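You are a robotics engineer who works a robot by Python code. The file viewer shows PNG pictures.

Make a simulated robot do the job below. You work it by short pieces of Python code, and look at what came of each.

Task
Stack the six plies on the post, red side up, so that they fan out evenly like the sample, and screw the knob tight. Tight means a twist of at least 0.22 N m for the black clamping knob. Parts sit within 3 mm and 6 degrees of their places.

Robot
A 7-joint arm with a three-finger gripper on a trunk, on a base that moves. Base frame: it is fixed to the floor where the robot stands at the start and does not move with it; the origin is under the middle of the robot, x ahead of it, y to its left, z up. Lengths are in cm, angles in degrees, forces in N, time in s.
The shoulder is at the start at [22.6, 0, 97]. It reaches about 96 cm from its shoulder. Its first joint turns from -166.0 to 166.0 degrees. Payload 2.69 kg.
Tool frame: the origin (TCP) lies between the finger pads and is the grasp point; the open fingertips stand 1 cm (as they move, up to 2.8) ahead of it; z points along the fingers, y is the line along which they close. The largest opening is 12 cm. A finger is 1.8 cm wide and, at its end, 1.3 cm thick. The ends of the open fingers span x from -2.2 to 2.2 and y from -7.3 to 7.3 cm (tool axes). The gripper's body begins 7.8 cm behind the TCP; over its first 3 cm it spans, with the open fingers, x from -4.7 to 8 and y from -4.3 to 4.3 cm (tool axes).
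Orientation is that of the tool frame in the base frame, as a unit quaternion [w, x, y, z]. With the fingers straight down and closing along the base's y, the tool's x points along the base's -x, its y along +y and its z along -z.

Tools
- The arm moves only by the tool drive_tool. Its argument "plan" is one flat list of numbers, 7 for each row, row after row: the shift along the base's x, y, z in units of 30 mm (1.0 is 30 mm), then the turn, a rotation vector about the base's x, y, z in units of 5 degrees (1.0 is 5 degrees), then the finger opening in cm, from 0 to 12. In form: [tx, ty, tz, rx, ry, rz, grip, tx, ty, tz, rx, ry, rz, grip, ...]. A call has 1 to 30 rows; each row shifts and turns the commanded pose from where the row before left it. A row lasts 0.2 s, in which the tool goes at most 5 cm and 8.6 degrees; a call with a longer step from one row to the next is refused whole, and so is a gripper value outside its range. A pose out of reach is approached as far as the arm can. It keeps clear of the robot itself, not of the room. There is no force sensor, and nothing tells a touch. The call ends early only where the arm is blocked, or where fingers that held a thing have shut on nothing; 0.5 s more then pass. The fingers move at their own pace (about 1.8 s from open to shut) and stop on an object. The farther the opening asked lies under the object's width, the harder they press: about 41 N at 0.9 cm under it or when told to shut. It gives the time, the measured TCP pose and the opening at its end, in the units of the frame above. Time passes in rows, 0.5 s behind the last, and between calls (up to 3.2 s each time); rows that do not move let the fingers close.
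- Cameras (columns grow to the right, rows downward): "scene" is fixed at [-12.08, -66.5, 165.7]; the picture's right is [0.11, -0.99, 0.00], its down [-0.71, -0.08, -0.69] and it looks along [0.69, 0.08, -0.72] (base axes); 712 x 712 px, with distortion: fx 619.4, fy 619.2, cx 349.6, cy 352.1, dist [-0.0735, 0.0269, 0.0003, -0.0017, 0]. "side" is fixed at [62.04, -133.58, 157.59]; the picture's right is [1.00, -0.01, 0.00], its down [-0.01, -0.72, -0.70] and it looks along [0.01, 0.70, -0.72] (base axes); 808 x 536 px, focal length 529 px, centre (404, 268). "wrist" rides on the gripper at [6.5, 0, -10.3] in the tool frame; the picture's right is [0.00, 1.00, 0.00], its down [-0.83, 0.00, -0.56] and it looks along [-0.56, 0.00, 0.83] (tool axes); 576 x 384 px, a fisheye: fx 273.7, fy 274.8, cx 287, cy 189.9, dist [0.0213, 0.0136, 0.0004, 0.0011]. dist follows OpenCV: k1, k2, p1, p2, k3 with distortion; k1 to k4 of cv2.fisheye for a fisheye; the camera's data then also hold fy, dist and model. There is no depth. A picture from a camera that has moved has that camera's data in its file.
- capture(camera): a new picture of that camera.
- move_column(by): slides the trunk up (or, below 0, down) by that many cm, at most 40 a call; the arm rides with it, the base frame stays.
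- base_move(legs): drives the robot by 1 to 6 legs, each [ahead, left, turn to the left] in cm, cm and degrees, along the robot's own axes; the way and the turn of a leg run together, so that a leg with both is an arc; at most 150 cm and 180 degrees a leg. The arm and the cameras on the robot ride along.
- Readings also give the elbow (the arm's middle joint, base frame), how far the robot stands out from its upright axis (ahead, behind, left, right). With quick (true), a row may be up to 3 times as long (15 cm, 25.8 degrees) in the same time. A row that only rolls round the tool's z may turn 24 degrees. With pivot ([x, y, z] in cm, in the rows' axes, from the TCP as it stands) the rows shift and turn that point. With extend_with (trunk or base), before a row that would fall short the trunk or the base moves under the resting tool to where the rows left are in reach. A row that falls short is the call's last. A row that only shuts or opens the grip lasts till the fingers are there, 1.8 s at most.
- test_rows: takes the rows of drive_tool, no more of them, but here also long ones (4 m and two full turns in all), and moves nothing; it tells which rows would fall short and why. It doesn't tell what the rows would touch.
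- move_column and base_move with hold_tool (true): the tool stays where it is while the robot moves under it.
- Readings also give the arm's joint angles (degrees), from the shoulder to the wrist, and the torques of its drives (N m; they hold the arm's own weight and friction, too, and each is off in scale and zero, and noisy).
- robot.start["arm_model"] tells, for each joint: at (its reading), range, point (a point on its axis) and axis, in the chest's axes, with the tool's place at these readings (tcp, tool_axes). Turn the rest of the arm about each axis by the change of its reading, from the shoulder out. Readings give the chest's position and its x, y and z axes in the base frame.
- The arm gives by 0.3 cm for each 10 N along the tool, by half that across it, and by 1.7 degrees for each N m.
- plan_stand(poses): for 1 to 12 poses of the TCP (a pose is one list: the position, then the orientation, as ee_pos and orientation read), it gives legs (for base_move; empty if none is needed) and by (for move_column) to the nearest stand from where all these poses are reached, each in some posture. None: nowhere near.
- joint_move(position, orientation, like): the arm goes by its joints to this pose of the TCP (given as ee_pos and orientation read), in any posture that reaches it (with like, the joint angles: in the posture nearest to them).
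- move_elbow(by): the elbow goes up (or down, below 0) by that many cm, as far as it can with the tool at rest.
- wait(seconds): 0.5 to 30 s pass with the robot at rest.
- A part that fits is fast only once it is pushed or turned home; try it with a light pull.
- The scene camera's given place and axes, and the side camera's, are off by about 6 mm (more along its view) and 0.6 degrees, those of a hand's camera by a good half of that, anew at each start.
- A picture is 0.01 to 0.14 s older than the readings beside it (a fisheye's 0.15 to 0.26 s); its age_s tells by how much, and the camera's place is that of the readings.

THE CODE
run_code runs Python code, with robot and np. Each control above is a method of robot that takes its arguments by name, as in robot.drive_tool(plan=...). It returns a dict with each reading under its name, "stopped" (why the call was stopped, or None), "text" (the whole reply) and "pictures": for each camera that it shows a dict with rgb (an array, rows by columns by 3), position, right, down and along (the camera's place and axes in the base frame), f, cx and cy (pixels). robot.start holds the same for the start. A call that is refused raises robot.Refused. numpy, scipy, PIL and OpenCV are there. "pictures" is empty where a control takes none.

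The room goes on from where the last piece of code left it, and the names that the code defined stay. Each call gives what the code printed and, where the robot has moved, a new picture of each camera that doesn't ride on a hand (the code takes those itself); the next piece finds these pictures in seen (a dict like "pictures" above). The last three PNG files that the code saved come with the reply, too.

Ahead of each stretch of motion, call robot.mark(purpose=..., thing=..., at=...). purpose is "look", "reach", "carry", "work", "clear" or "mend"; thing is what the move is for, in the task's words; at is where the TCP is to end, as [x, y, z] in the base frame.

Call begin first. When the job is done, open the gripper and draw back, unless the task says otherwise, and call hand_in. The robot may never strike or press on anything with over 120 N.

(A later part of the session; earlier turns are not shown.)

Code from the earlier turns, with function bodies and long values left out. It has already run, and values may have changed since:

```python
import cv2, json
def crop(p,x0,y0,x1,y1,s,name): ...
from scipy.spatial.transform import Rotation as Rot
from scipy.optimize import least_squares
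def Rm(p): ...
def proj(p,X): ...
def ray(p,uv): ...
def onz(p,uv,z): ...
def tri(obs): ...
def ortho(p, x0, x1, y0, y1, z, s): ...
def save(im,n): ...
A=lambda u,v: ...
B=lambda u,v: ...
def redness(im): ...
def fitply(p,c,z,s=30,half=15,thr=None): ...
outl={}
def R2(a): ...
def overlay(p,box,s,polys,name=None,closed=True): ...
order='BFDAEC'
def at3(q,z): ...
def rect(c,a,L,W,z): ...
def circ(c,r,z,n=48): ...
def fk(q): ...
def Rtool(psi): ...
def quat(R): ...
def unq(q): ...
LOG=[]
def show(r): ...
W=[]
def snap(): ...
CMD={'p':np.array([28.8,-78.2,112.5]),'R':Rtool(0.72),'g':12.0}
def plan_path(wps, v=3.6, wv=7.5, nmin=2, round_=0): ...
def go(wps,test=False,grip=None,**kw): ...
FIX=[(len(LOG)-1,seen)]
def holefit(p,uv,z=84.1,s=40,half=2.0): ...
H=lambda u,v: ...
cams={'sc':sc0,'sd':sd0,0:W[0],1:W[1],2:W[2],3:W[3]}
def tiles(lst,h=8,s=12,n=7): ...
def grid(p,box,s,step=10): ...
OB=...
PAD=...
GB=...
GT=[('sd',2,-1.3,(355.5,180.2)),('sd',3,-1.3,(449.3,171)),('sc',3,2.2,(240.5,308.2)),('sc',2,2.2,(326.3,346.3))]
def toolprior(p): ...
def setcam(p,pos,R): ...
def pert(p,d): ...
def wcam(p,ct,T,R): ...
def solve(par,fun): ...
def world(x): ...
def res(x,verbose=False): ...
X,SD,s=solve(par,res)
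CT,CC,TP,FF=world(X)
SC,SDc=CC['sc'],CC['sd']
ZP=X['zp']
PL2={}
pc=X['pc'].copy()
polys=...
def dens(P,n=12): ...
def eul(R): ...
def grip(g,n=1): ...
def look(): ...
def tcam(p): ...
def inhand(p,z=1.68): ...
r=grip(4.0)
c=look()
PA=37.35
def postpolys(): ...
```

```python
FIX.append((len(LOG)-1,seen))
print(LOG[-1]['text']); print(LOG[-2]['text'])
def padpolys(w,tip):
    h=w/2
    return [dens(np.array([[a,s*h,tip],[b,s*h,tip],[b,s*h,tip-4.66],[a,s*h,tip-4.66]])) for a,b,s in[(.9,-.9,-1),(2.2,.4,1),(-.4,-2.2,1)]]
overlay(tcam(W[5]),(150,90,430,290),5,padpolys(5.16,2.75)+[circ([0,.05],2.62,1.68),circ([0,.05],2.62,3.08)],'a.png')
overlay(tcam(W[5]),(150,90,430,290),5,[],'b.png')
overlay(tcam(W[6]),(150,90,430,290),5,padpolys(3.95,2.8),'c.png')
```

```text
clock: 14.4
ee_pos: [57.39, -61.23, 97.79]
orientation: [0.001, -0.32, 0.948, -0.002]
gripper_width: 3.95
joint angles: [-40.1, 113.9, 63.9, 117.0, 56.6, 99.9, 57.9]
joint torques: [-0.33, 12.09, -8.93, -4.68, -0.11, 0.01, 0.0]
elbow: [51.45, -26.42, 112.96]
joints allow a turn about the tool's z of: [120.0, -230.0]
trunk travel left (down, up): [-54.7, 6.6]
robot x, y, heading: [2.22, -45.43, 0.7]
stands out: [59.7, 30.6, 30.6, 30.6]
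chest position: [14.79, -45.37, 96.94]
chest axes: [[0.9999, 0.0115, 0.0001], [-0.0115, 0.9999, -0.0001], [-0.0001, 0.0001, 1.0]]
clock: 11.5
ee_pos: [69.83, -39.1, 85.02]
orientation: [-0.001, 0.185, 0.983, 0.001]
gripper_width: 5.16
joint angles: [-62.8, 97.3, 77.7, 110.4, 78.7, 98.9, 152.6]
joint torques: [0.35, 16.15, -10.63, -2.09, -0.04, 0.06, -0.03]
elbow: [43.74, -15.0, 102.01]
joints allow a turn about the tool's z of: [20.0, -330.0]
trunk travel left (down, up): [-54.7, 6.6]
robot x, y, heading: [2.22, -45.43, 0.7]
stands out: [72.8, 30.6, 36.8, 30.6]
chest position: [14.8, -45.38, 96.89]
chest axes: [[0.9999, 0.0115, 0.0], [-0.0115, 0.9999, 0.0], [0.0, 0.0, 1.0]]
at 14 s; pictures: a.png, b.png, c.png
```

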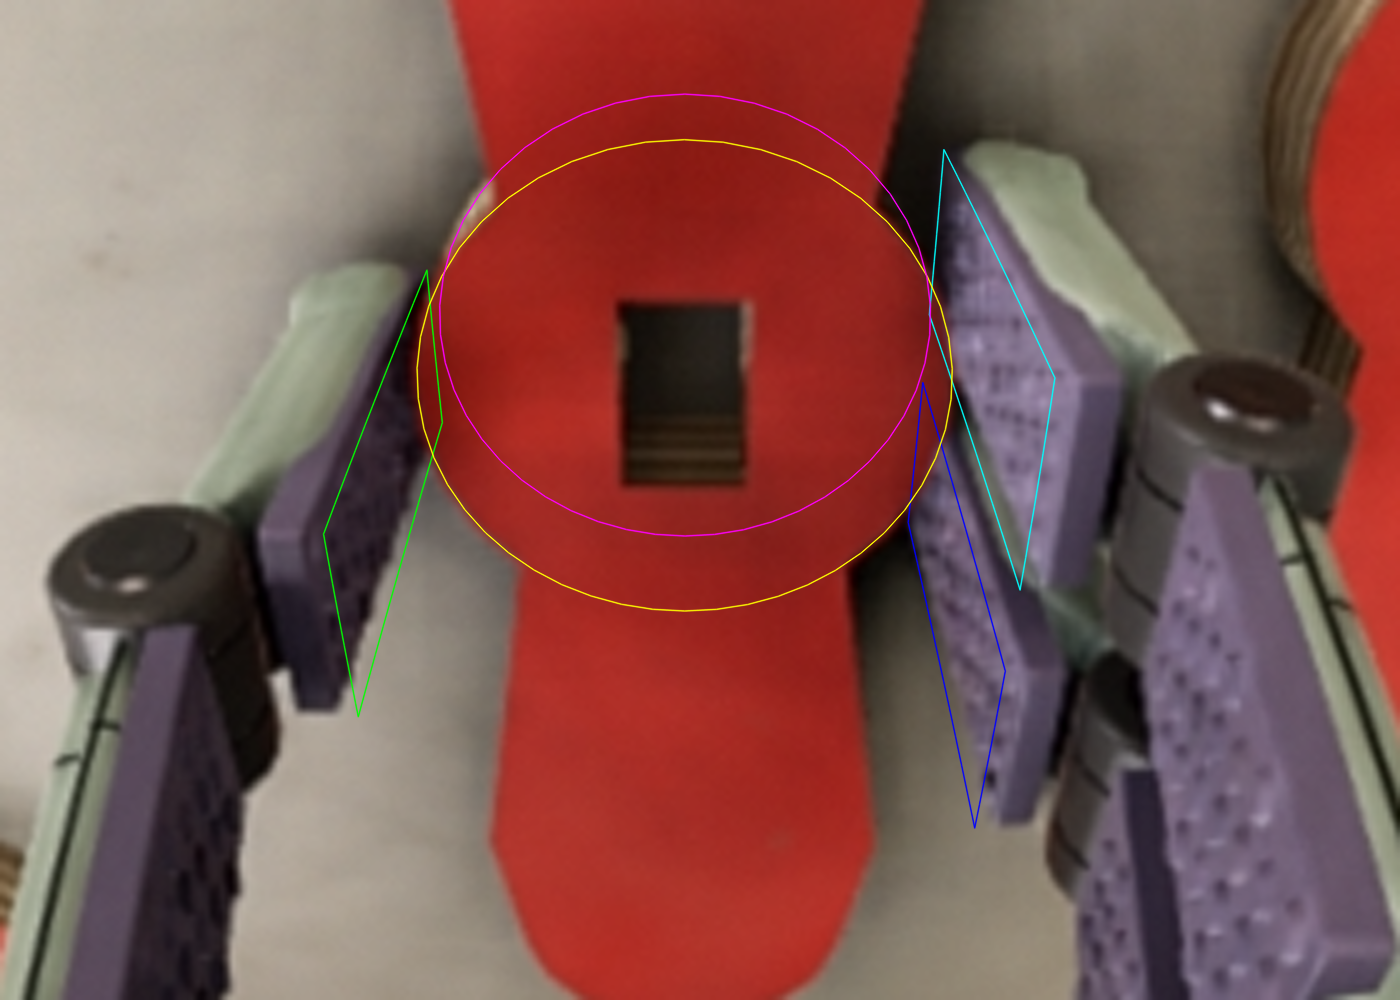

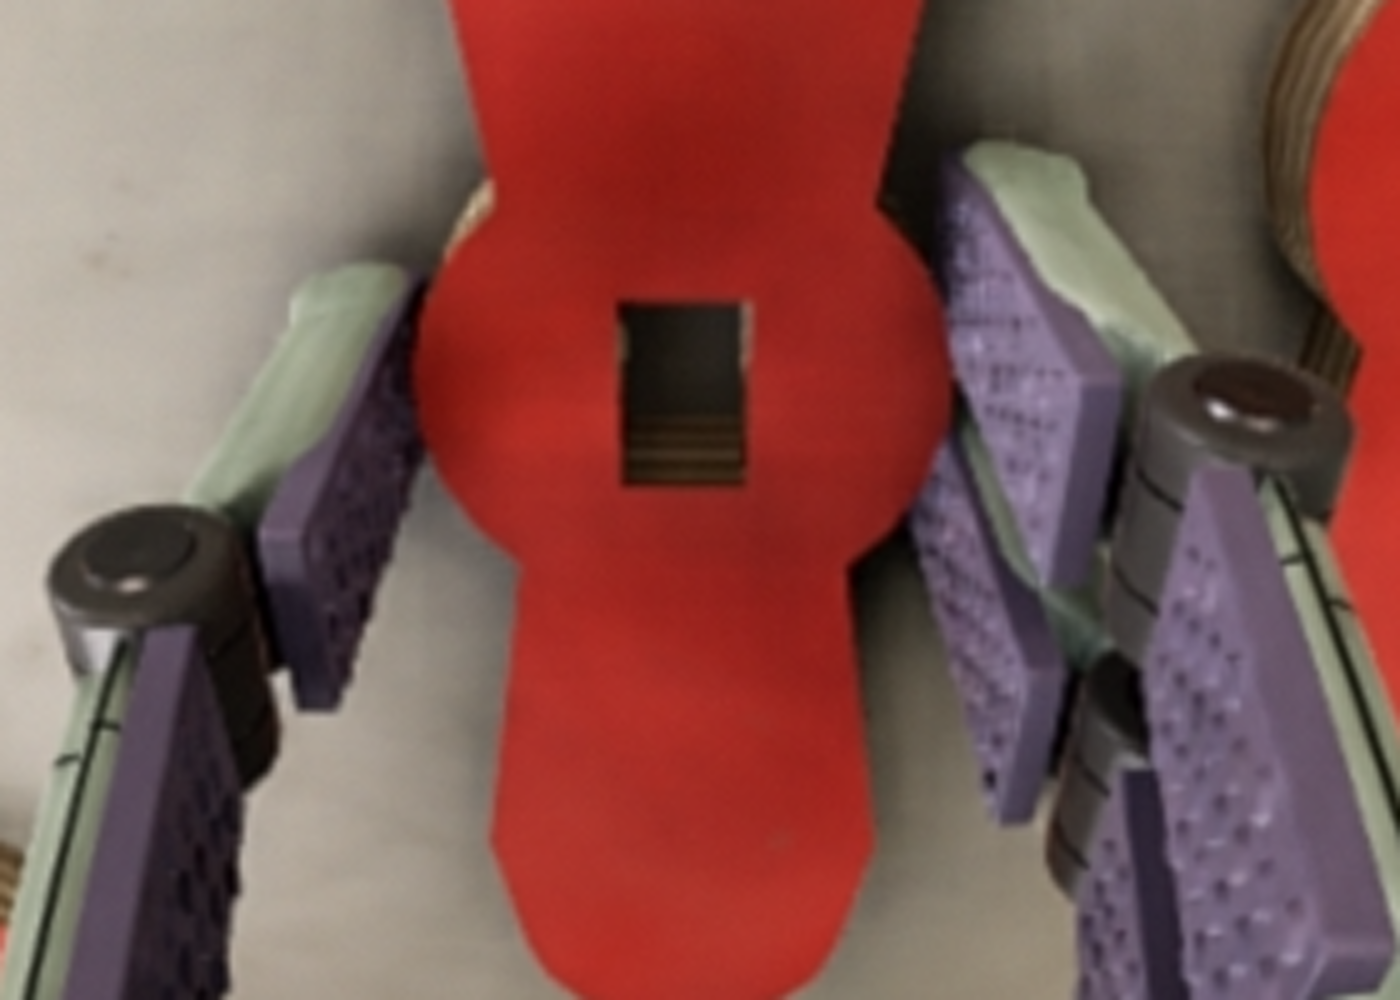

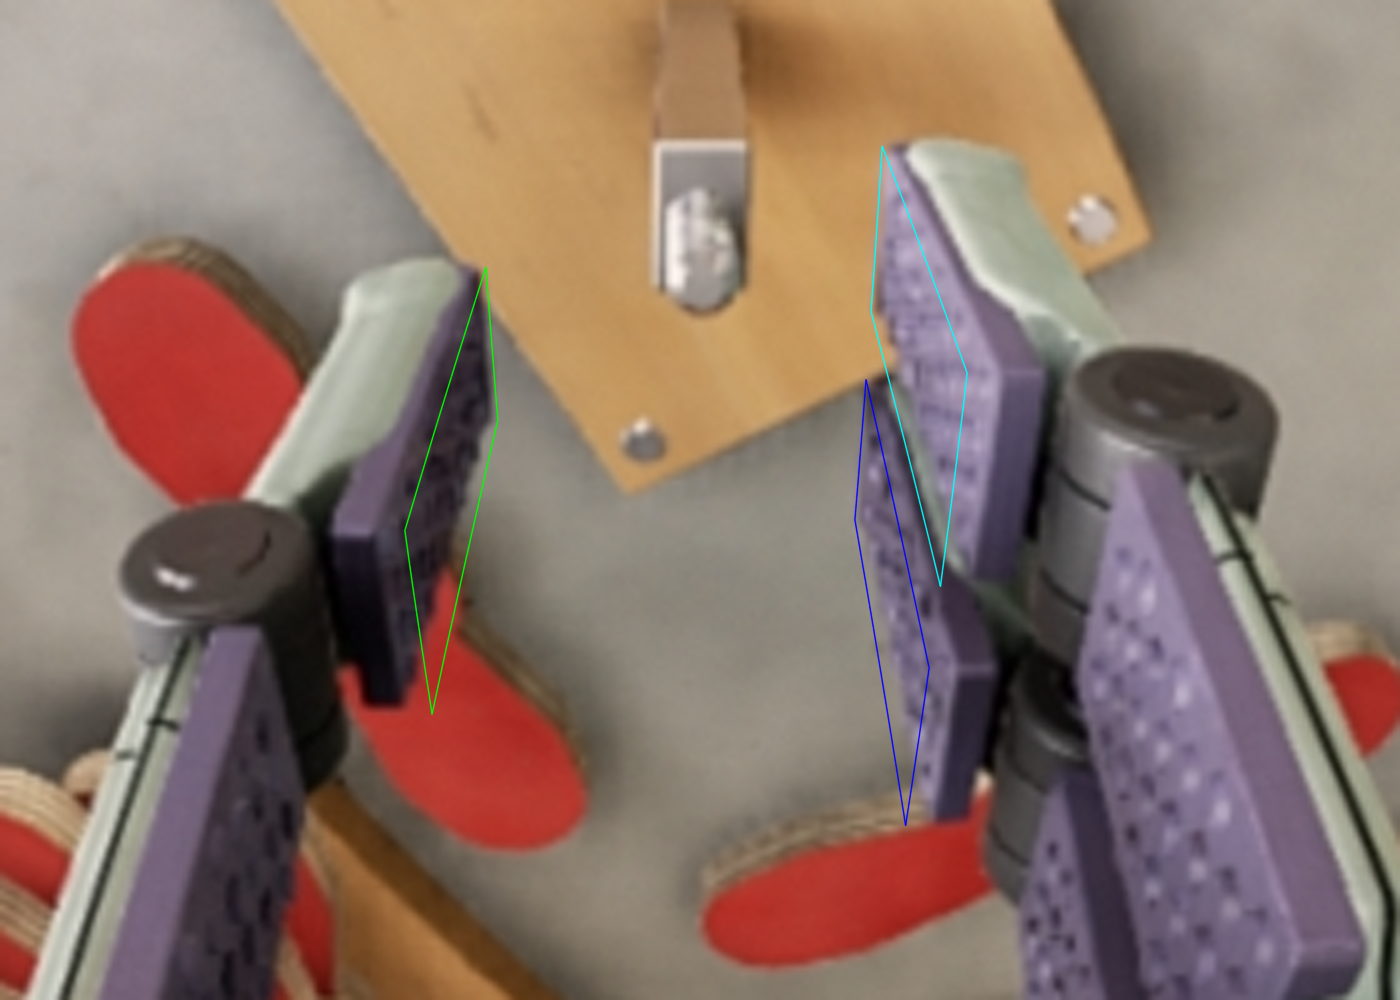

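```python
from scipy.ndimage import map_coordinates, gaussian_filter1d
def fcams(seen_): return setcam(seen_['scene'],SC['position'],Rm(SC)),setcam(seen_['side'],SDc['position'],Rm(SDc))
s1,s2=fcams(seen)
o,im=fitply(s2,(68.3,-42),ZP); print([(np.round(a[0],2),round(a[1],2),round(a[2],2),round(a[3],2)) for a in o])
print(holefit(s1,proj(s1,[*o[0][0],ZP]),ZP))
for k in 'AC': print(k,fitply(s2,PL2[k][0],ZP)[0][0][:2],PL2[k])
def redch(im): f=im.astype(float); return (f[...,0]-f[...,1])/(f.sum(-1)+30)
def edgefind(c,ch,P,N,rng=4,sign=-1):
    uv=proj(c,P); t=proj(c,P+np.cross(N,[0,0,1])*.02)-uv; n0=proj(c,P+N*.02)-uv
    n=np.c_[t[:,1],-t[:,0]]; n/=np.linalg.norm(n,axis=1)[:,None]; n*=np.sign((n*n0).sum(1))[:,None]
    s=np.arange(-rng,rng+.01,.1); Q=uv[:,None]+n[:,None]*s[None,:,None]
    v=map_coordinates(ch,[Q[...,1],Q[...,0]],order=3,mode='nearest'); g=gaussian_filter1d(v,6,axis=1,order=1)*10
    g=g*sign if sign else np.abs(g); j=g.argmax(1)
    ok=(j>3)&(j<len(s)-4)&(uv[:,0]>3)&(uv[:,1]>3)&(uv[:,0]<ch.shape[1]-4)&(uv[:,1]<ch.shape[0]-4)
    return uv+n*s[j][:,None],n,g.max(1),ok
a=ortho(tcam(W[4]),-11.5,9,-4,4,1.68,60); b=ortho(tcam(W[5]),-11.5,9,-4,4,1.68,60)
save(np.vstack([a,b]),'a.png')
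d=np.stack([redch(W[4]['rgb']),redch(W[5]['rgb']),redch(W[5]['rgb'])],-1); d=np.clip(d*450,0,255).astype(np.uint8); crop(d,190,0,510,310,4,'b.png')
save(np.hstack([ortho(s1,55,85,-55,-25,ZP,22),ortho(s2,55,85,-55,-25,ZP,22)]),'c.png')
```

```text
[(array([ 68.12, -41.47]), np.float64(-25.97), np.float64(19.74), np.float64(5.11)), (array([ 67.66, -41.27]), np.float64(-26.94), np.float64(2.01), np.float64(1.27))]
(array([270.408, 339.689]), array([ 67.645, -41.249]), np.float64(-21.957646625376785), array([1.184, 1.863]), np.float64(2.1788169642857143))
A (array([ 72.128, -30.721]), np.float64(-18.37722779404325)) (array([ 70.421, -30.141]), np.float64(-17.88254913002335))
C (array([ 72.172, -59.968]), np.float64(63.470460996592784)) (array([ 72.18 , -59.952]), np.float64(63.5342054106505))
at 14 s; pictures: a.png, b.png, c.png
```

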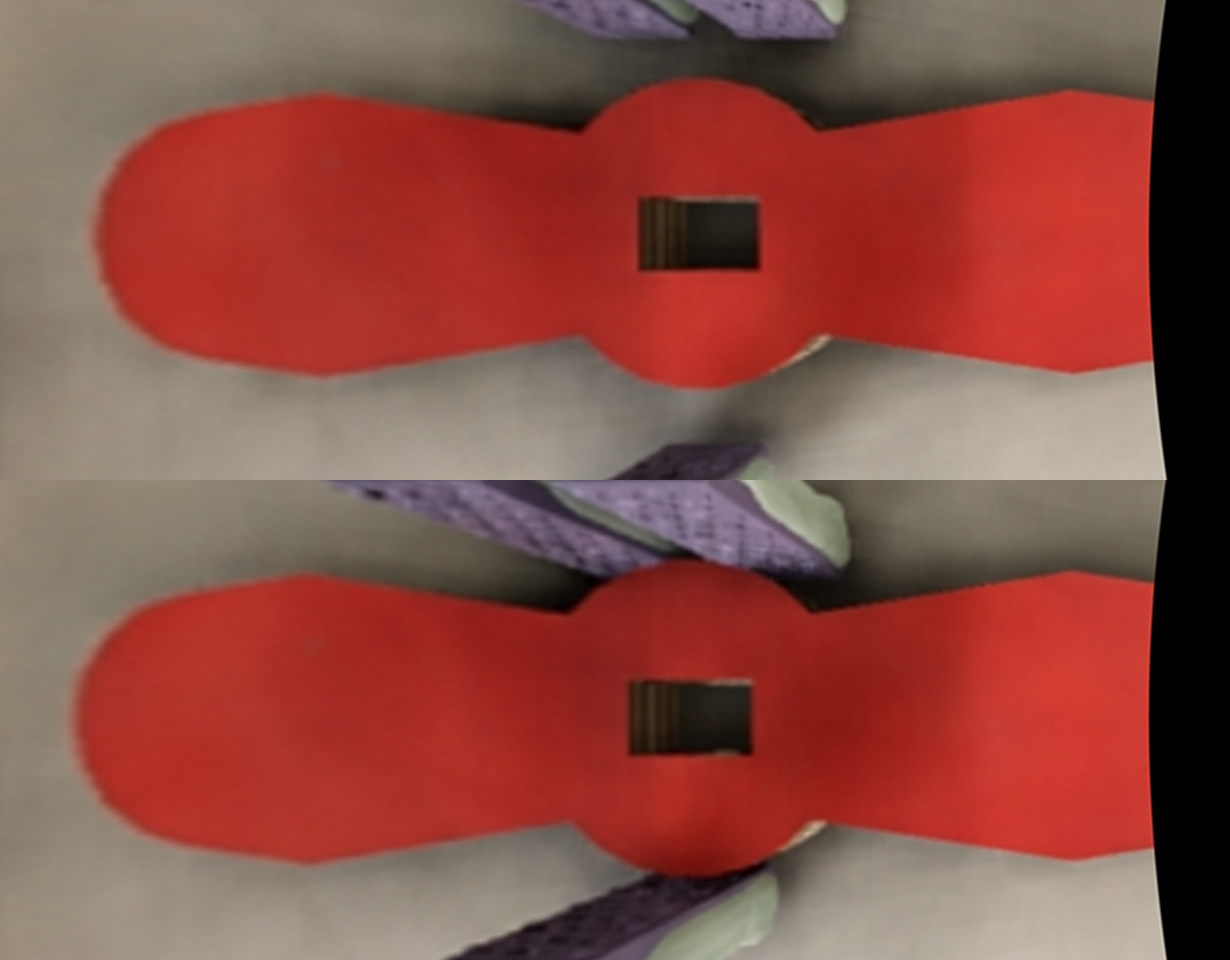

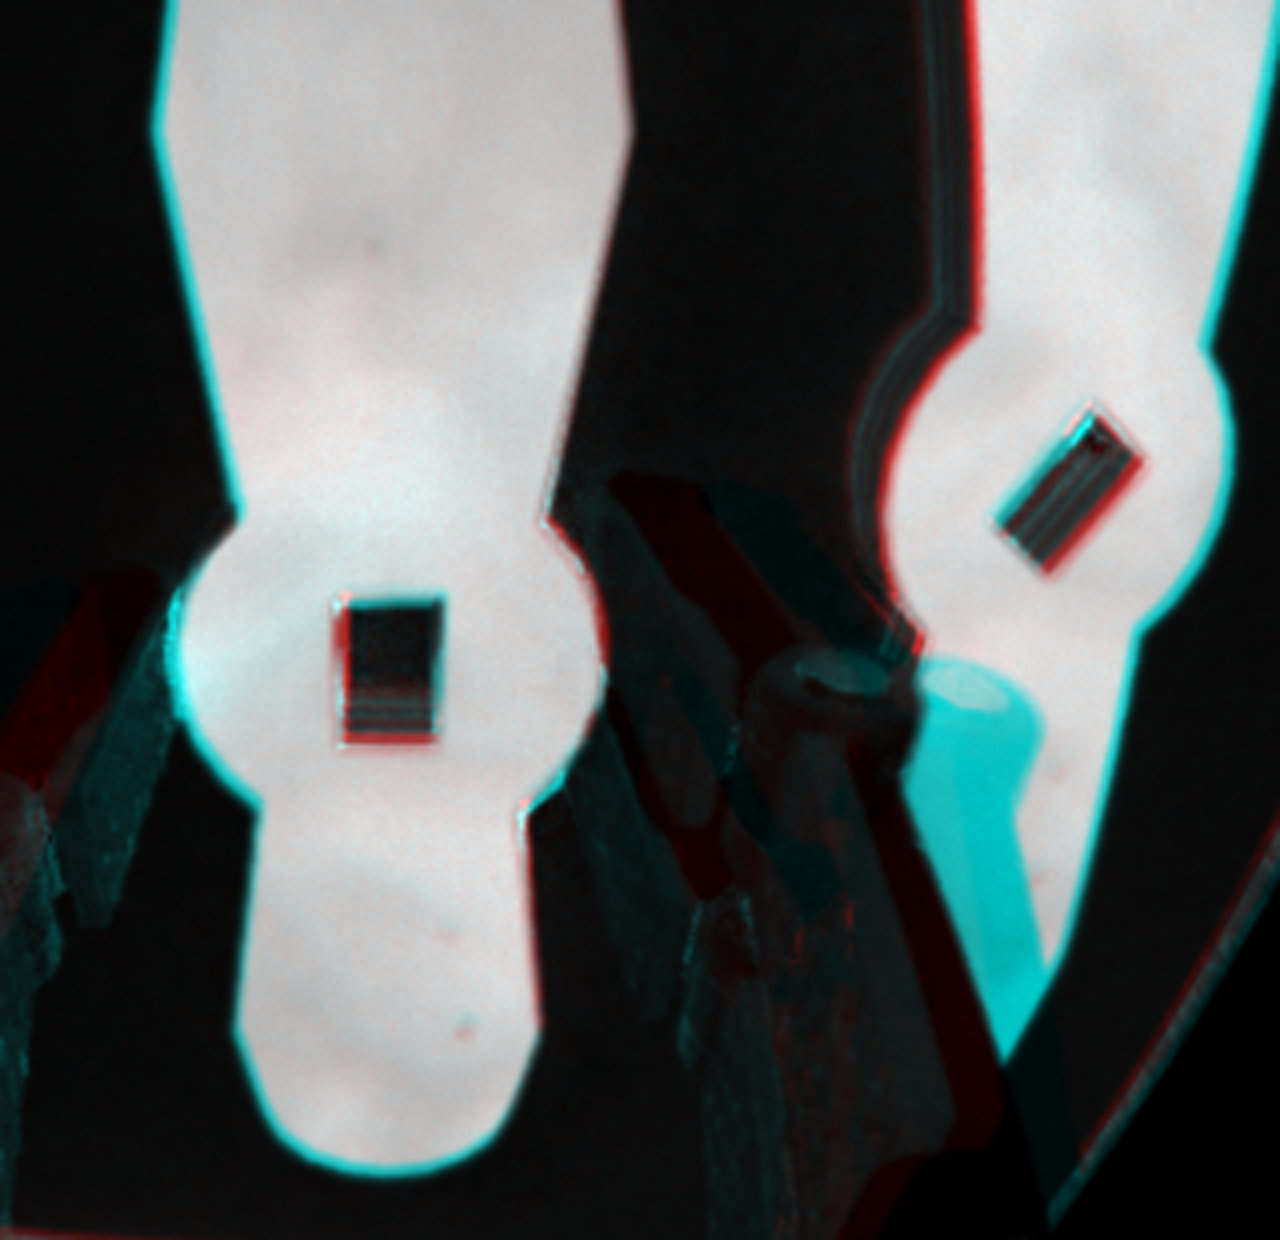

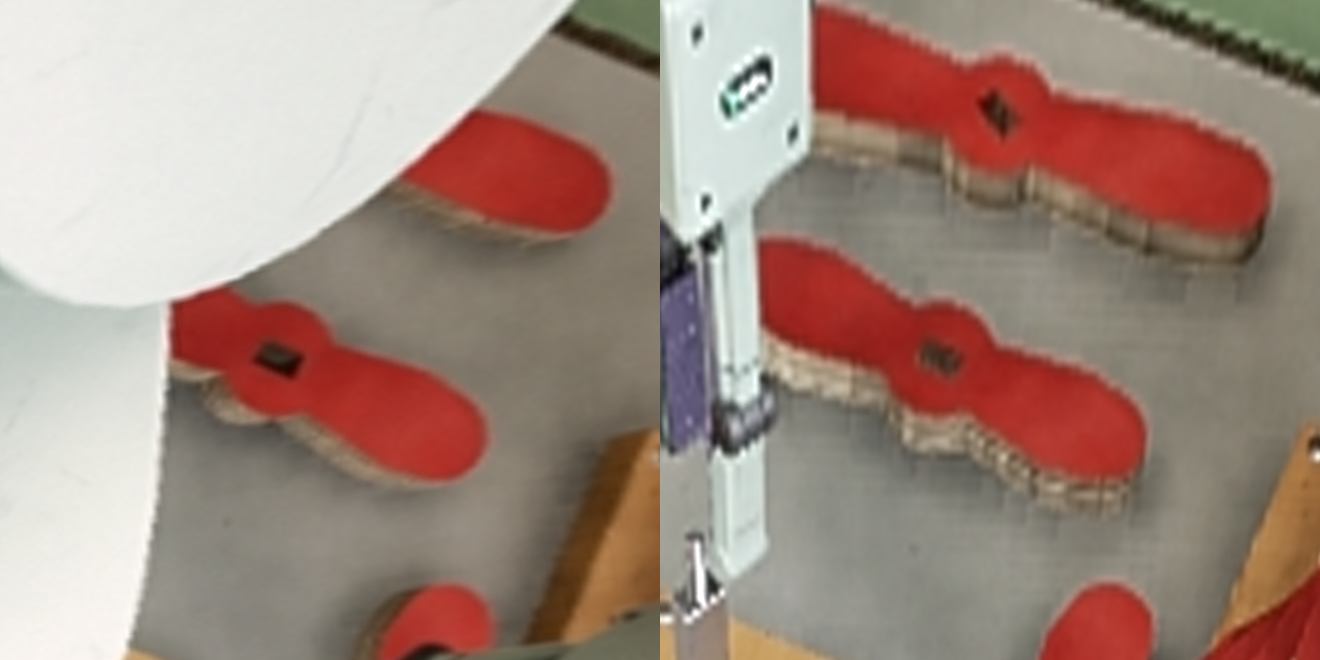

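```python
import time
c=look(); print(W[-1]['age_s'],[w['age_s'] for w in W])
d=np.stack([W[6]['rgb'][...,2],W[7]['rgb'][...,2],W[7]['rgb'][...,2]],-1); crop(d,0,0,576,384,2,'a.png')
save(grid(W[7],(265,80,315,160),14,5),'b.png')
cams.update({5:W[5],7:W[7],4:W[4]})
ML2=[(7,'s1',H(557,357)),(7,'s2',H(404,138)),(7,'s3',H(606,13)),(7,'s4',H(736,268)),(7,'K',H(171,214)),(7,'ss',H(521,607)),(5,'s1',H(43,388)),(5,'ss',H(554,672))]
save(tiles(ML2,h=10,s=14,n=4),'c.png')
```

```text
W 7 cam in tool [  6.427   0.041 -10.284] [ 0.002  1.    -0.002] [-0.555  0.003  0.832]
  est [ 57.396 -61.176  97.783] [37.361 -0.146 -0.125] fk [ 57.464 -61.297  97.636] [37.233 -0.123 -0.138]
0.203 [0.18, 0.188, 0.187, 0.209, 0.195, 0.181, 0.203, 0.203]
at 14 s; pictures: a.png, b.png, c.png
```

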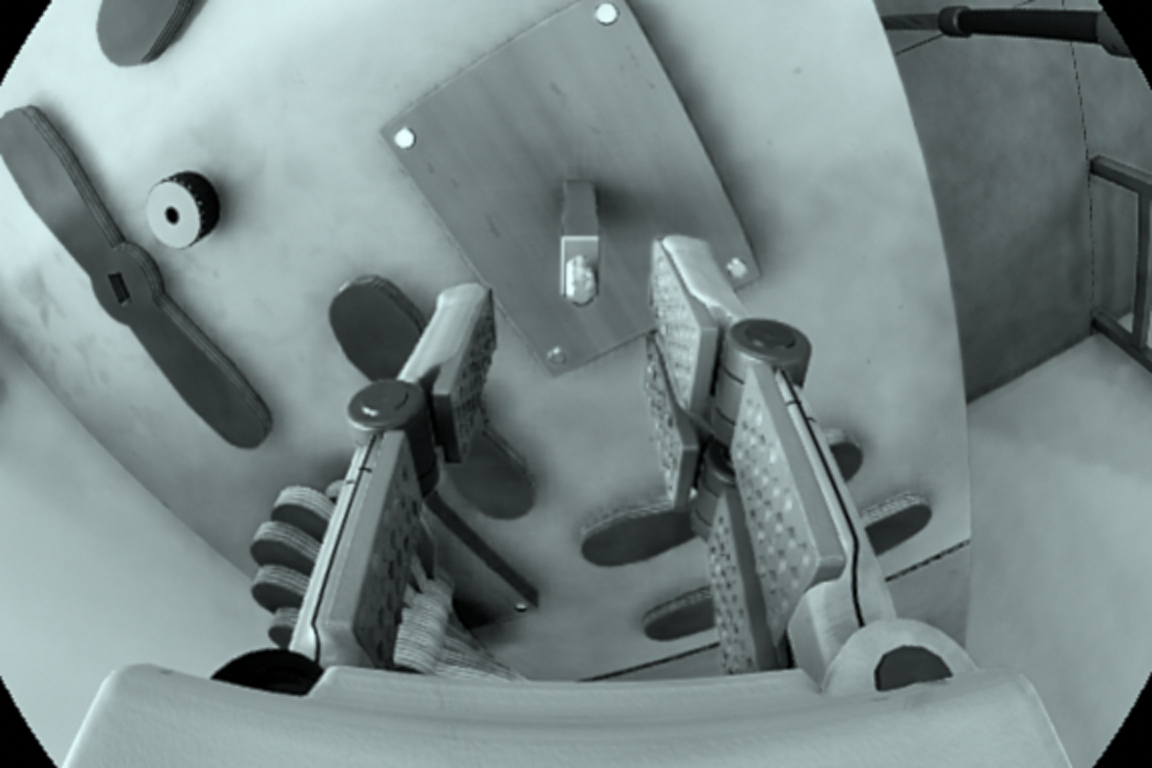

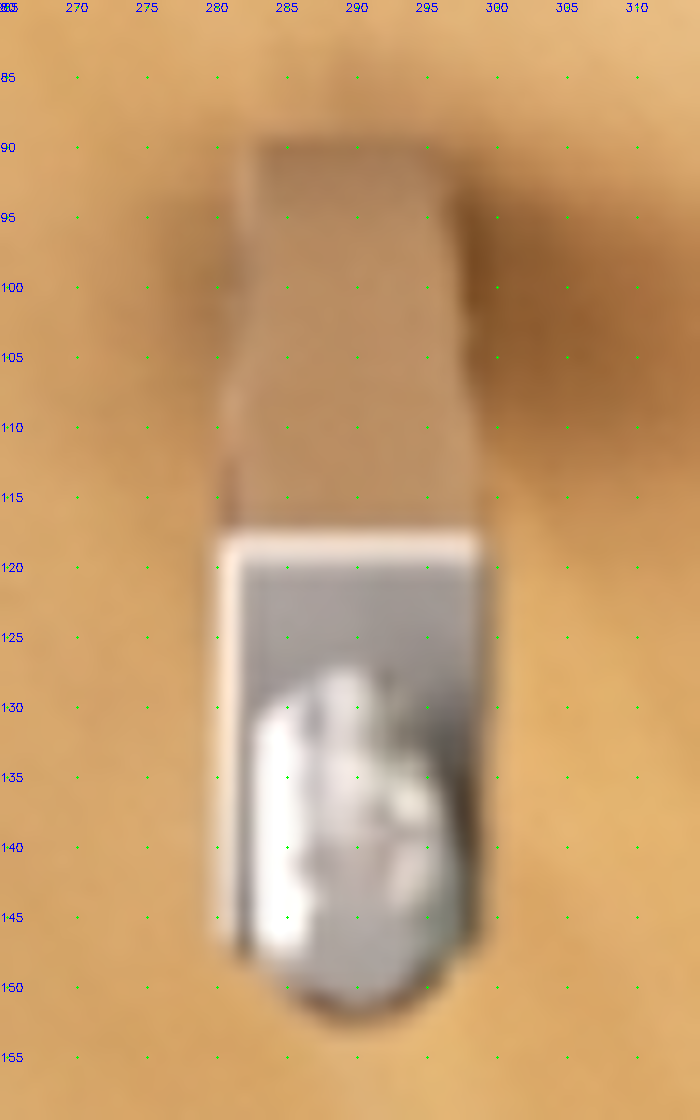

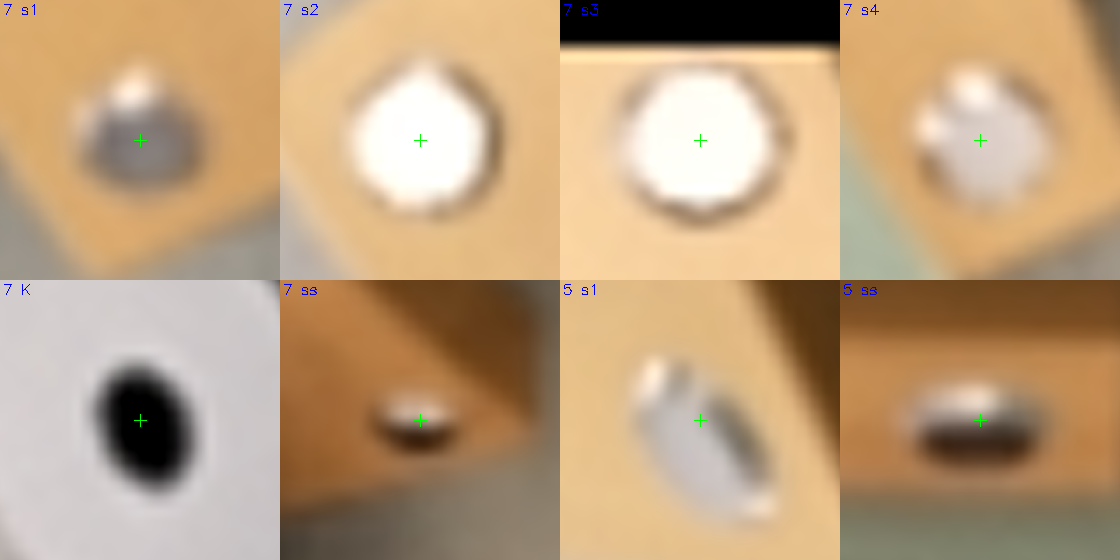

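```python
fx={(7,'s1'):(0,.4),(7,'s2'):(.1,.3),(7,'s3'):(.1,-.1),(7,'s4'):(.6,.6),(7,'K'):(.3,.6),(7,'ss'):(-.3,.8),(5,'s1'):(-.4,2.2),(5,'ss'):(-.2,1.5)}
OB2=[(ci,k,uv+fx[(ci,k)],.4) for ci,k,uv in ML2]
for i,ks in {5:'AC',7:'D',4:'ABC'}.items():
    c=wcam(W[i],CT,*W[i]['prior'])
    for k in ks:
        o=holefit(c,proj(c,FF[k]),ZP); print(i,k,o[1],o[2],o[3]); OB2.append((i,k,o[0],.3))
g4,g5=[cv2.cvtColor(W[i]['rgb'],cv2.COLOR_RGB2GRAY) for i in (4,5)]
pts=np.array([OB2[6][2],OB2[7][2],(550,80),(50,192),(73,268),(200,318),(10,250),(288,313),(160,335),(130,325)],np.float32)
q,st,_=cv2.calcOpticalFlowPyrLK(g5,g4,pts,None,winSize=(13,13),maxLevel=1); print(np.c_[pts,q-pts])
OB2+=[(4,'s1',q[0].astype(float),.4),(4,'ss',q[1].astype(float),.6)]
OB=[o for o in OB if o[0] not in(4,5,7)]+OB2
PAD+=[(3.95,.9,-1,0,(246.3,142.7)),(3.95,2.2,1,0,(326.2,118.3))]*0
LOOSE={2:.4,3:.4,4:.4,7:.3}
def res(x,verbose=False):
    ct,C,TP,F=world(x); r=[x['sc']/.6,x['sd']/.6,x['m']/.33,[(x['tip'][0]-1)/.05],(x['pw']-[0,1,0,0])/[.1,.03,.3,.3]]
    for i in TP: a=LOOSE.get(i,.07); r.append(x[i]/[a,a,a,.12,.12,a*1.7])
    for ci,k,uv,sg in OB:
        e=proj(C[ci],F[k])-uv; r.append(e/sg)
        if verbose and np.abs(e).max()>.6: print(ci,k,e)
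    for w,px,sy,b,uv in PAD:
        e=proj(ct,[px*x['pw'][1],sy*(w/2+x['pw'][0]+b*x['pw'][2+int(w<10)]),x['tip'][int(w<10)]-b*x['padl']])-uv; r.append(e/1.)
    for ci,i,sx,b,uv in GB:
        T,R=W[i]['prior']; g=x['gb']; e=proj(C[ci],T+R.apply([sx*g[0],-g[1],g[2+b]]))-uv; r.append(e/.8)
    for ci,i,px,uv in GT:
        T,R=W[i]['prior']; e=proj(C[ci],T+R.apply([px,3.58+x['pw'][0],x['tip'][1]]))-uv; r.append(e/.8)
    return np.concatenate(r)
par=dict(X)
for i in (4,5,7): par[i]=np.zeros(6)
X2,SD,s=solve(par,res); res(X2,True); print(2*s.cost,len(s.fun))
for k in X2: print(k,np.round(X2[k],2),np.round(SD[k],2))
```

```text
5 A [ 70.362 -30.172] -54.23411107984996 [1.245 2.043]
5 C [ 72.122 -60.116] 1.753887224773833 [1.19  1.941]
7 D [ 76.717 -81.205] 42.27373828323619 [1.188 1.958]
4 A [ 70.231 -30.307] -54.172383078064 [1.218 1.996]
4 B [ 69.739 -39.073] -21.909137026776264 [1.209 2.001]
4 C [ 71.942 -59.611] 3.107177772577902 [1.169 1.923]
[[  20.85   195.95     2.148   -1.904]
 [ 276.55   337.25     0.298   -2.315]
 [ 550.      80.      -3.286   -0.189]
 [  50.     192.       1.855   -1.555]
 [  73.     268.       1.726   -1.559]
 [ 200.     318.    -100.379   23.159]
 [  10.     250.       1.597   -1.04 ]
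 [ 288.     313.       0.135   -2.38 ]
 [ 160.     335.       0.041    0.025]
 [ 130.     325.      10.772   -0.969]]
1 F [-0.978 -0.324]
42.37286734274688 287
sc [-0.27 -0.1   0.01  0.42  0.25  0.27] [0.23 0.27 0.25 0.13 0.13 0.11]
sd [ 0.18  0.17  0.05 -0.07  0.49  0.  ] [0.23 0.2  0.25 0.12 0.14 0.11]
m [ 0.05  0.1   0.4   0.1  -0.03 -0.02] [0.05 0.02 0.09 0.08 0.09 0.09]
zp 83.33 0.1
zs 83.81 0.1
pc [ 57.25 -61.2 ] [0.06 0.06]
pa 67.34 0.13
sz [6.51 5.01] [0.02 0.02]
K [ 69.46 -78.59  83.85] [0.09 0.09 0.11]
ss [ 84.72 -45.87] [0.09 0.07]
tip [0.99 2.52] [0.05 0.06]
padl 4.65 0.05
gb [  1.72   4.24 -12.77  -9.17] [0.04 0.1  0.12 0.12]
pw [0.05 0.99 0.19 0.16] [0.04 0.01 0.03 0.03]
B [ 69.85 -39.11] [0.06 0.06]
F [ 47.26 -95.87] [0.1  0.12]
D [ 76.6  -81.27] [0.1  0.09]
A [ 70.34 -30.22] [0.07 0.07]
E [ 52.8  -84.35] [0.09 0.1 ]
C [ 72.1  -59.98] [0.07 0.07]
0 [-0.02 -0.01 -0.02  0.01  0.06 -0.06] [0.07 0.06 0.07 0.09 0.09 0.09]
1 [-0.01  0.03  0.02  0.05 -0.02  0.01] [0.06 0.06 0.07 0.1  0.09 0.09]
2 [ 0.03 -0.06 -0.09 -0.07 -0.   -0.1 ] [0.08 0.08 0.09 0.1  0.11 0.12]
3 [-0.09 -0.06  0.11  0.02 -0.01  0.02] [0.06 0.06 0.07 0.09 0.1  0.11]
4 [ 0.03 -0.01  0.22 -0.02  0.03  0.01] [0.06 0.06 0.07 0.09 0.11 0.12]
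5 [ 0.03 -0.   -0.02 -0.01  0.03  0.01] [0.05 0.06 0.06 0.1  0.1  0.09]
7 [ 0.06 -0.13 -0.06  0.05 -0.01 -0.1 ] [0.06 0.08 0.08 0.1  0.11 0.12]
at 14 s; pictures: none, as the robot has not moved
```

```python
X=X2; CT,CC,TP,FF=world(X); SC,SDc=CC['sc'],CC['sd']; ZP=X['zp']; pc=X['pc'].copy()
from scipy.spatial import cKDTree
for k in order:
    o=[fitply(c,X[k],ZP)[0] for c in (SC,SDc)]
    PL2[k]=(X[k].copy(),(o[0][0][1]+o[1][0][1])/2)
    outl[k]=np.stack([o[1][0][4],o[1][0][5]],-1)
print(PL2)
def locate(k,cs,c0,a0,z):
    pts=[]
    for c in cs:
        o=fitply(c,c0,z)[0][0]; pts.append((np.stack([o[4],o[5]],-1)@R2(o[1]).T+o[0])[::4])
    pts=np.vstack(pts); O=gaussian_filter1d(outl[k],4,axis=0,mode='wrap'); t=np.roll(O,-3,0)-np.roll(O,3,0); N=np.c_[t[:,1],-t[:,0]]/np.linalg.norm(t,axis=1)[:,None]; tr=cKDTree(O)
    def f(x):
        q=(pts-x[:2])@R2(x[2]); j=tr.query(q)[1]; return ((q-O[j])*N[j]).sum(1)
    s=least_squares(f,[*c0,a0],loss='cauchy',f_scale=.08); return s.x
s1,s2=fcams(seen); xb=locate('B',[s1,s2],(67.6,-41.3),-26,ZP); print(xb)
def go(wps,test=False,grip=None,hold=0,**kw):
    rows,end=plan_path(wps,**kw)
    if grip is not None: rows[:,6]=grip; end=(end[0],end[1],grip)
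    rows[:,6]=np.round(rows[:,6],3)
    for i in range(hold): rows=np.vstack([rows,[0,0,0,0,0,0,rows[-1,6]]])
    fl=[float(x) for x in rows.ravel()]
    if test: print(len(rows),'rows',robot.test_rows(plan=fl)['text']); return
    r=robot.drive_tool(plan=fl); CMD.update(p=end[0],R=end[1],g=end[2]); r['cmd']=dict(CMD); show(r)
    print('  cmd',CMD['p'],eul(CMD['R']),len(rows),'rows')
    return r
robot.mark(purpose='mend',thing='first ply',at=[float(xb[0]),float(xb[1]),84.9])
go([([63.5,-49.5,96.5],0,7.2),([xb[0]-.1,xb[1]-.2,88.5],xb[2],7.2),([xb[0],xb[1],84.87],xb[2],7.2)],grip=7.2)
c=look(); inhand(W[-1],1.8)
r=grip(0.0); c=look(); inhand(W[-1],1.55)
overlay(tcam(W[-1]),(150,90,430,290),5,padpolys(r['gripper_width'],2.78),'a.png')
```

```text
{'B': (array([ 69.848, -39.11 ]), np.float64(-21.57705120762534)), 'F': (array([ 47.265, -95.871]), np.float64(-24.924671181931252)), 'D': (array([ 76.604, -81.266]), np.float64(65.7446917222967)), 'A': (array([ 70.342, -30.221]), np.float64(-17.973682462009)), 'E': (array([ 52.798, -84.354]), np.float64(-7.360193272139229)), 'C': (array([ 72.097, -59.985]), np.float64(63.50825799883946))}
[ 67.643 -41.363 -25.511]
t 17.2 stop None pos [67.52, -41.27, 84.82] psi,ry,rx [-25.65   0.09   0.14] w 7.19 
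  q [-63.6, 100.5, 78.8, 115.5, 75.8, 95.5, 152.7] tau [-0.27, 15.37, -10.77, -2.2, 0.07, 0.05, -0.07] 
  elbow [43.34, -14.85, 104.16] base [2.22, -45.43, 0.7] chest [14.8, -45.37, 96.87]
  cmd [ 67.643 -41.363  84.87 ] [-25.511   0.     -0.   ] 12 rows
W 8 cam in tool [  6.376   0.027 -10.285] [ 0.006  1.    -0.003] [-0.556  0.006  0.831]
  est [ 67.6   -41.251  84.814] [-25.468   0.035   0.22 ] fk [ 67.567 -41.352  84.918] [-25.634  -0.053   0.179]
  hole in tool [-0.033  0.008] ang 0.19 [1.252 2.065]
t 18.4 stop None pos [67.52, -41.26, 84.86] psi,ry,rx [-25.41  -0.03   0.11] w 5.16 
  q [-63.7, 100.4, 78.8, 115.5, 75.8, 95.5, 152.6] tau [0.16, 15.08, -10.36, -2.42, 0.06, 0.08, -0.03] 
  elbow [43.34, -14.85, 104.16] base [2.22, -45.43, 0.7] chest [14.8, -45.38, 96.87]
W 9 cam in tool [  6.36    0.046 -10.287] [ 0.003  1.    -0.003] [-0.555  0.004  0.832]
  est [ 67.6   -41.245  84.851] [-25.31   -0.037   0.19 ] fk [ 67.551 -41.296  84.88 ] [-25.434  -0.009   0.089]
  hole in tool [-0.048  0.045] ang -0.68 [1.235 2.034]
at 18 s; pictures: scene, side, a.png
```

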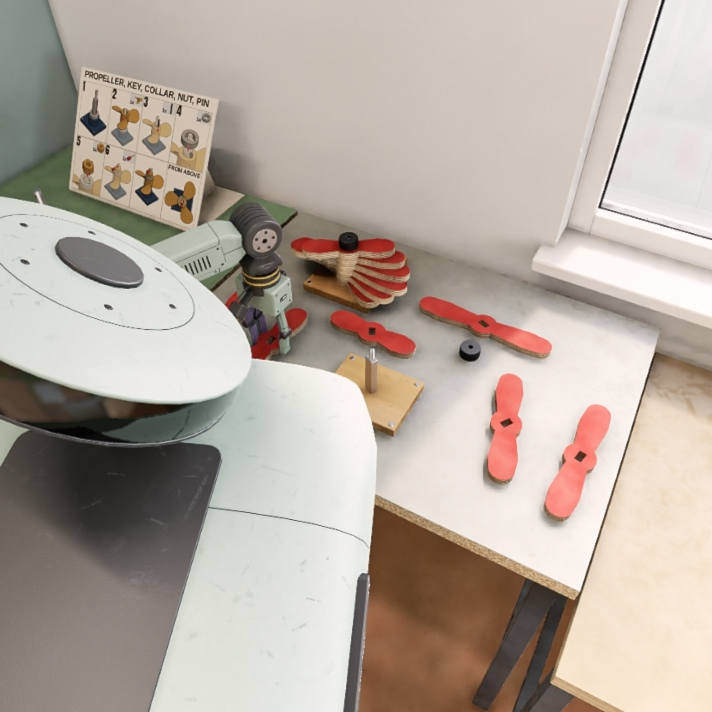

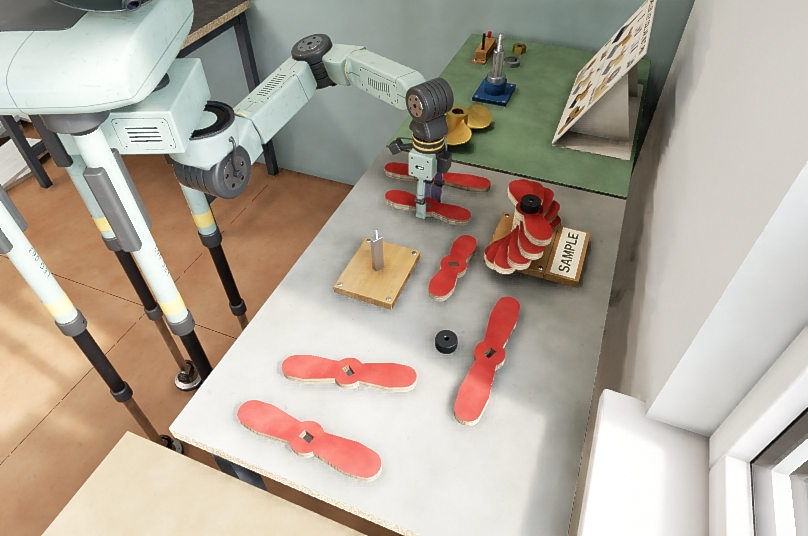

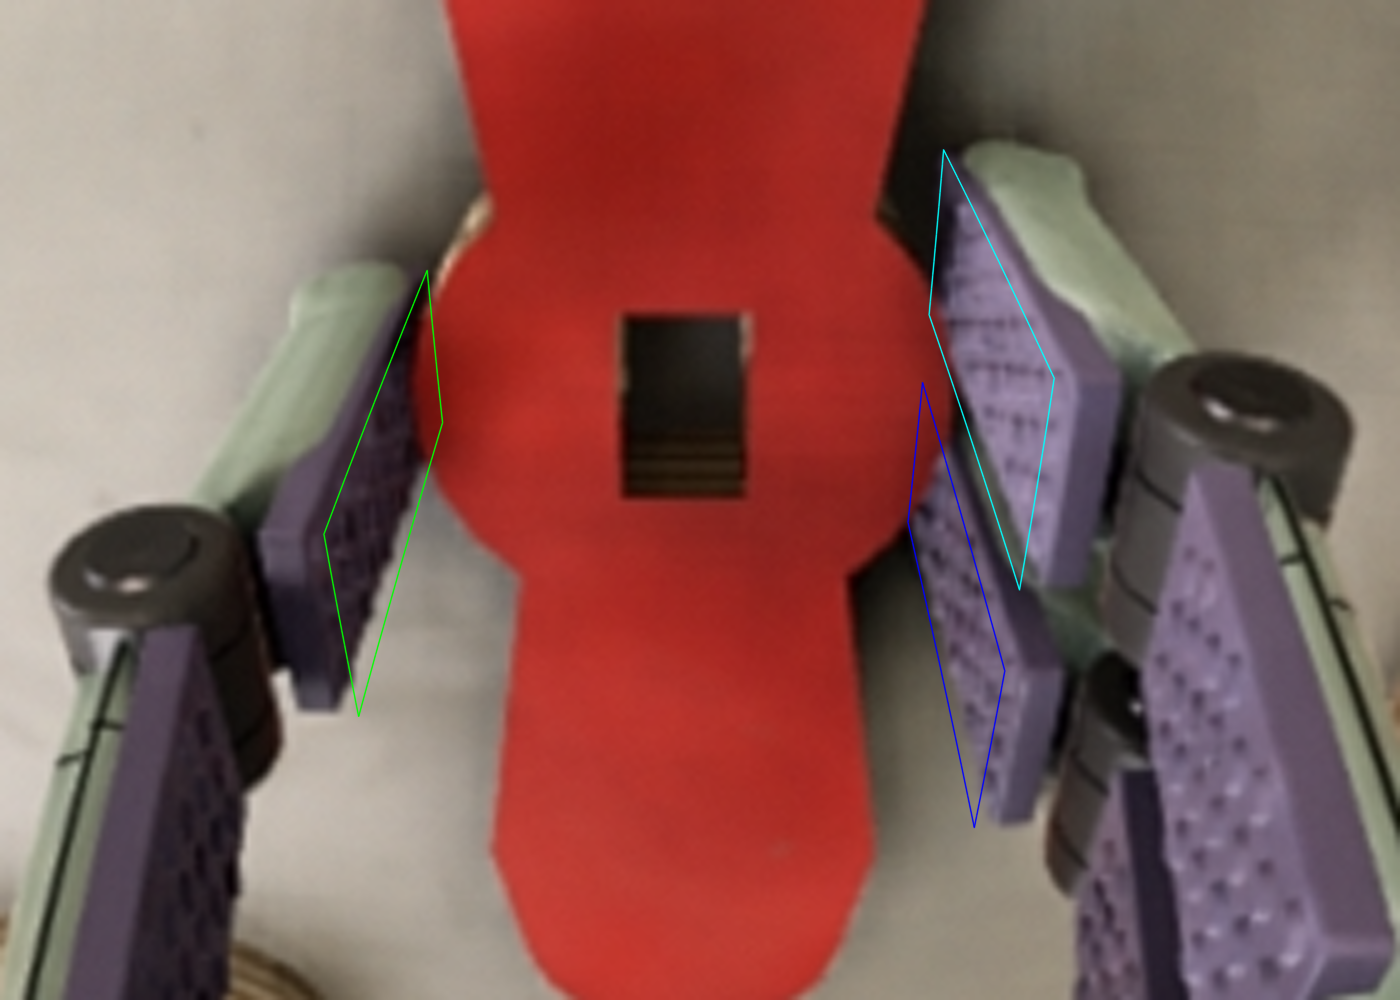

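```python
def redch(im): f=im.astype(float); return (f[...,0]-2*f[...,1]+f[...,2])/(f.sum(-1)*.5+150)
def plyref(p,z):
    c=tcam(p); s=30; im=ortho(c,-15,9,-4,4,z,s); r=redch(im)
    ref=np.median(r[100:140,300:380]); m=(r>ref*.5).astype(np.uint8)
    nl,lab=cv2.connectedComponents(m); m=(lab==lab[120,340]).astype(np.uint8)
    cs=sorted(cv2.findContours(m,cv2.RETR_CCOMP,cv2.CHAIN_APPROX_NONE)[0],key=lambda c:-cv2.contourArea(c))[:2]
    mb=cv2.GaussianBlur(m.astype(float),(0,0),3); gy,gx=np.gradient(mb)
    q=np.vstack([cs[0][::6,0],cs[1][::2,0]]); N=np.c_[-gx[q[:,1],q[:,0]],gy[q[:,1],q[:,0]],np.zeros(len(q))]; k=np.linalg.norm(N,axis=1)>1e-3; q=q[k];N=N[k]; N/=np.linalg.norm(N,axis=1)[:,None]
    P=np.c_[-15+q[:,0]/s,4-q[:,1]/s,np.full(len(q),z)]
    uv,n,g,ok=edgefind(c,redch(p['rgb']),P,N,3); ok&=g>np.median(g)*.5
    return {'P':onz(c,uv[ok],z),'N':N[ok],'z':z,'hole':holefit(c,proj(c,[0,0,z]),z)}
def track(p,ref,d=None):
    c=tcam(p); ch=redch(p['rgb']); d=np.zeros(6) if d is None else d; o=np.r_[ref['hole'][1],ref['z']]
    tf=lambda d:Rot.from_rotvec(d[3:],degrees=True).apply(ref['P']-o)+o+d[:3]
    for rng in (12,6,3,3):
        uv,n,g,ok=edgefind(c,ch,tf(d),ref['N'],rng); ok&=g>np.median(g)*.5
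        s=least_squares(lambda d:((proj(c,tf(d))-uv)*n).sum(1)[ok],d,loss='cauchy',f_scale=.4); d=s.x
    print('  ply moved in hand',d,'res',round(np.median(np.abs(s.fun)),2),ok.sum()); return d
REF=plyref(W[9],1.53); track(W[9],REF)
go([(CMD['p']+[0,0,2.5],None,0)],v=1.5,hold=1)
c=look(); inhand(W[-1],1.53); track(W[-1],REF)
overlay(tcam(W[-1]),(0,0,576,384),2,[],'a.png')
```

```text
ply moved in hand [0. 0. 0. 0. 0. 0.] res 0.0 282
t 19.7 stop None pos [67.63, -41.3, 87.3] psi,ry,rx [-25.41  -0.05   0.22] w 5.16 
  q [-63.4, 102.1, 76.3, 113.9, 73.4, 97.4, 153.1] tau [0.38, 15.87, -10.68, -3.03, 0.0, 0.13, -0.01] 
  elbow [43.45, -15.05, 105.54] base [2.22, -45.43, 0.7] chest [14.8, -45.38, 96.87]
  cmd [ 67.643 -41.363  87.37 ] [-25.511   0.     -0.   ] 5 rows
W 10 cam in tool [  6.498   0.113 -10.244] [0.003 1.    0.001] [-0.556  0.001  0.831]
  est [ 67.659 -41.247  87.274] [-25.33   -0.053   0.195] fk [ 67.653 -41.264  87.367] [-25.452  -0.03    0.169]
  hole in tool [-0.032  0.046] ang -0.52 [1.238 2.039]
  ply moved in hand [-0.004 -0.001  0.033  0.219 -0.266  0.009] res 0.2 282
at 20 s; pictures: scene, side, a.png
```

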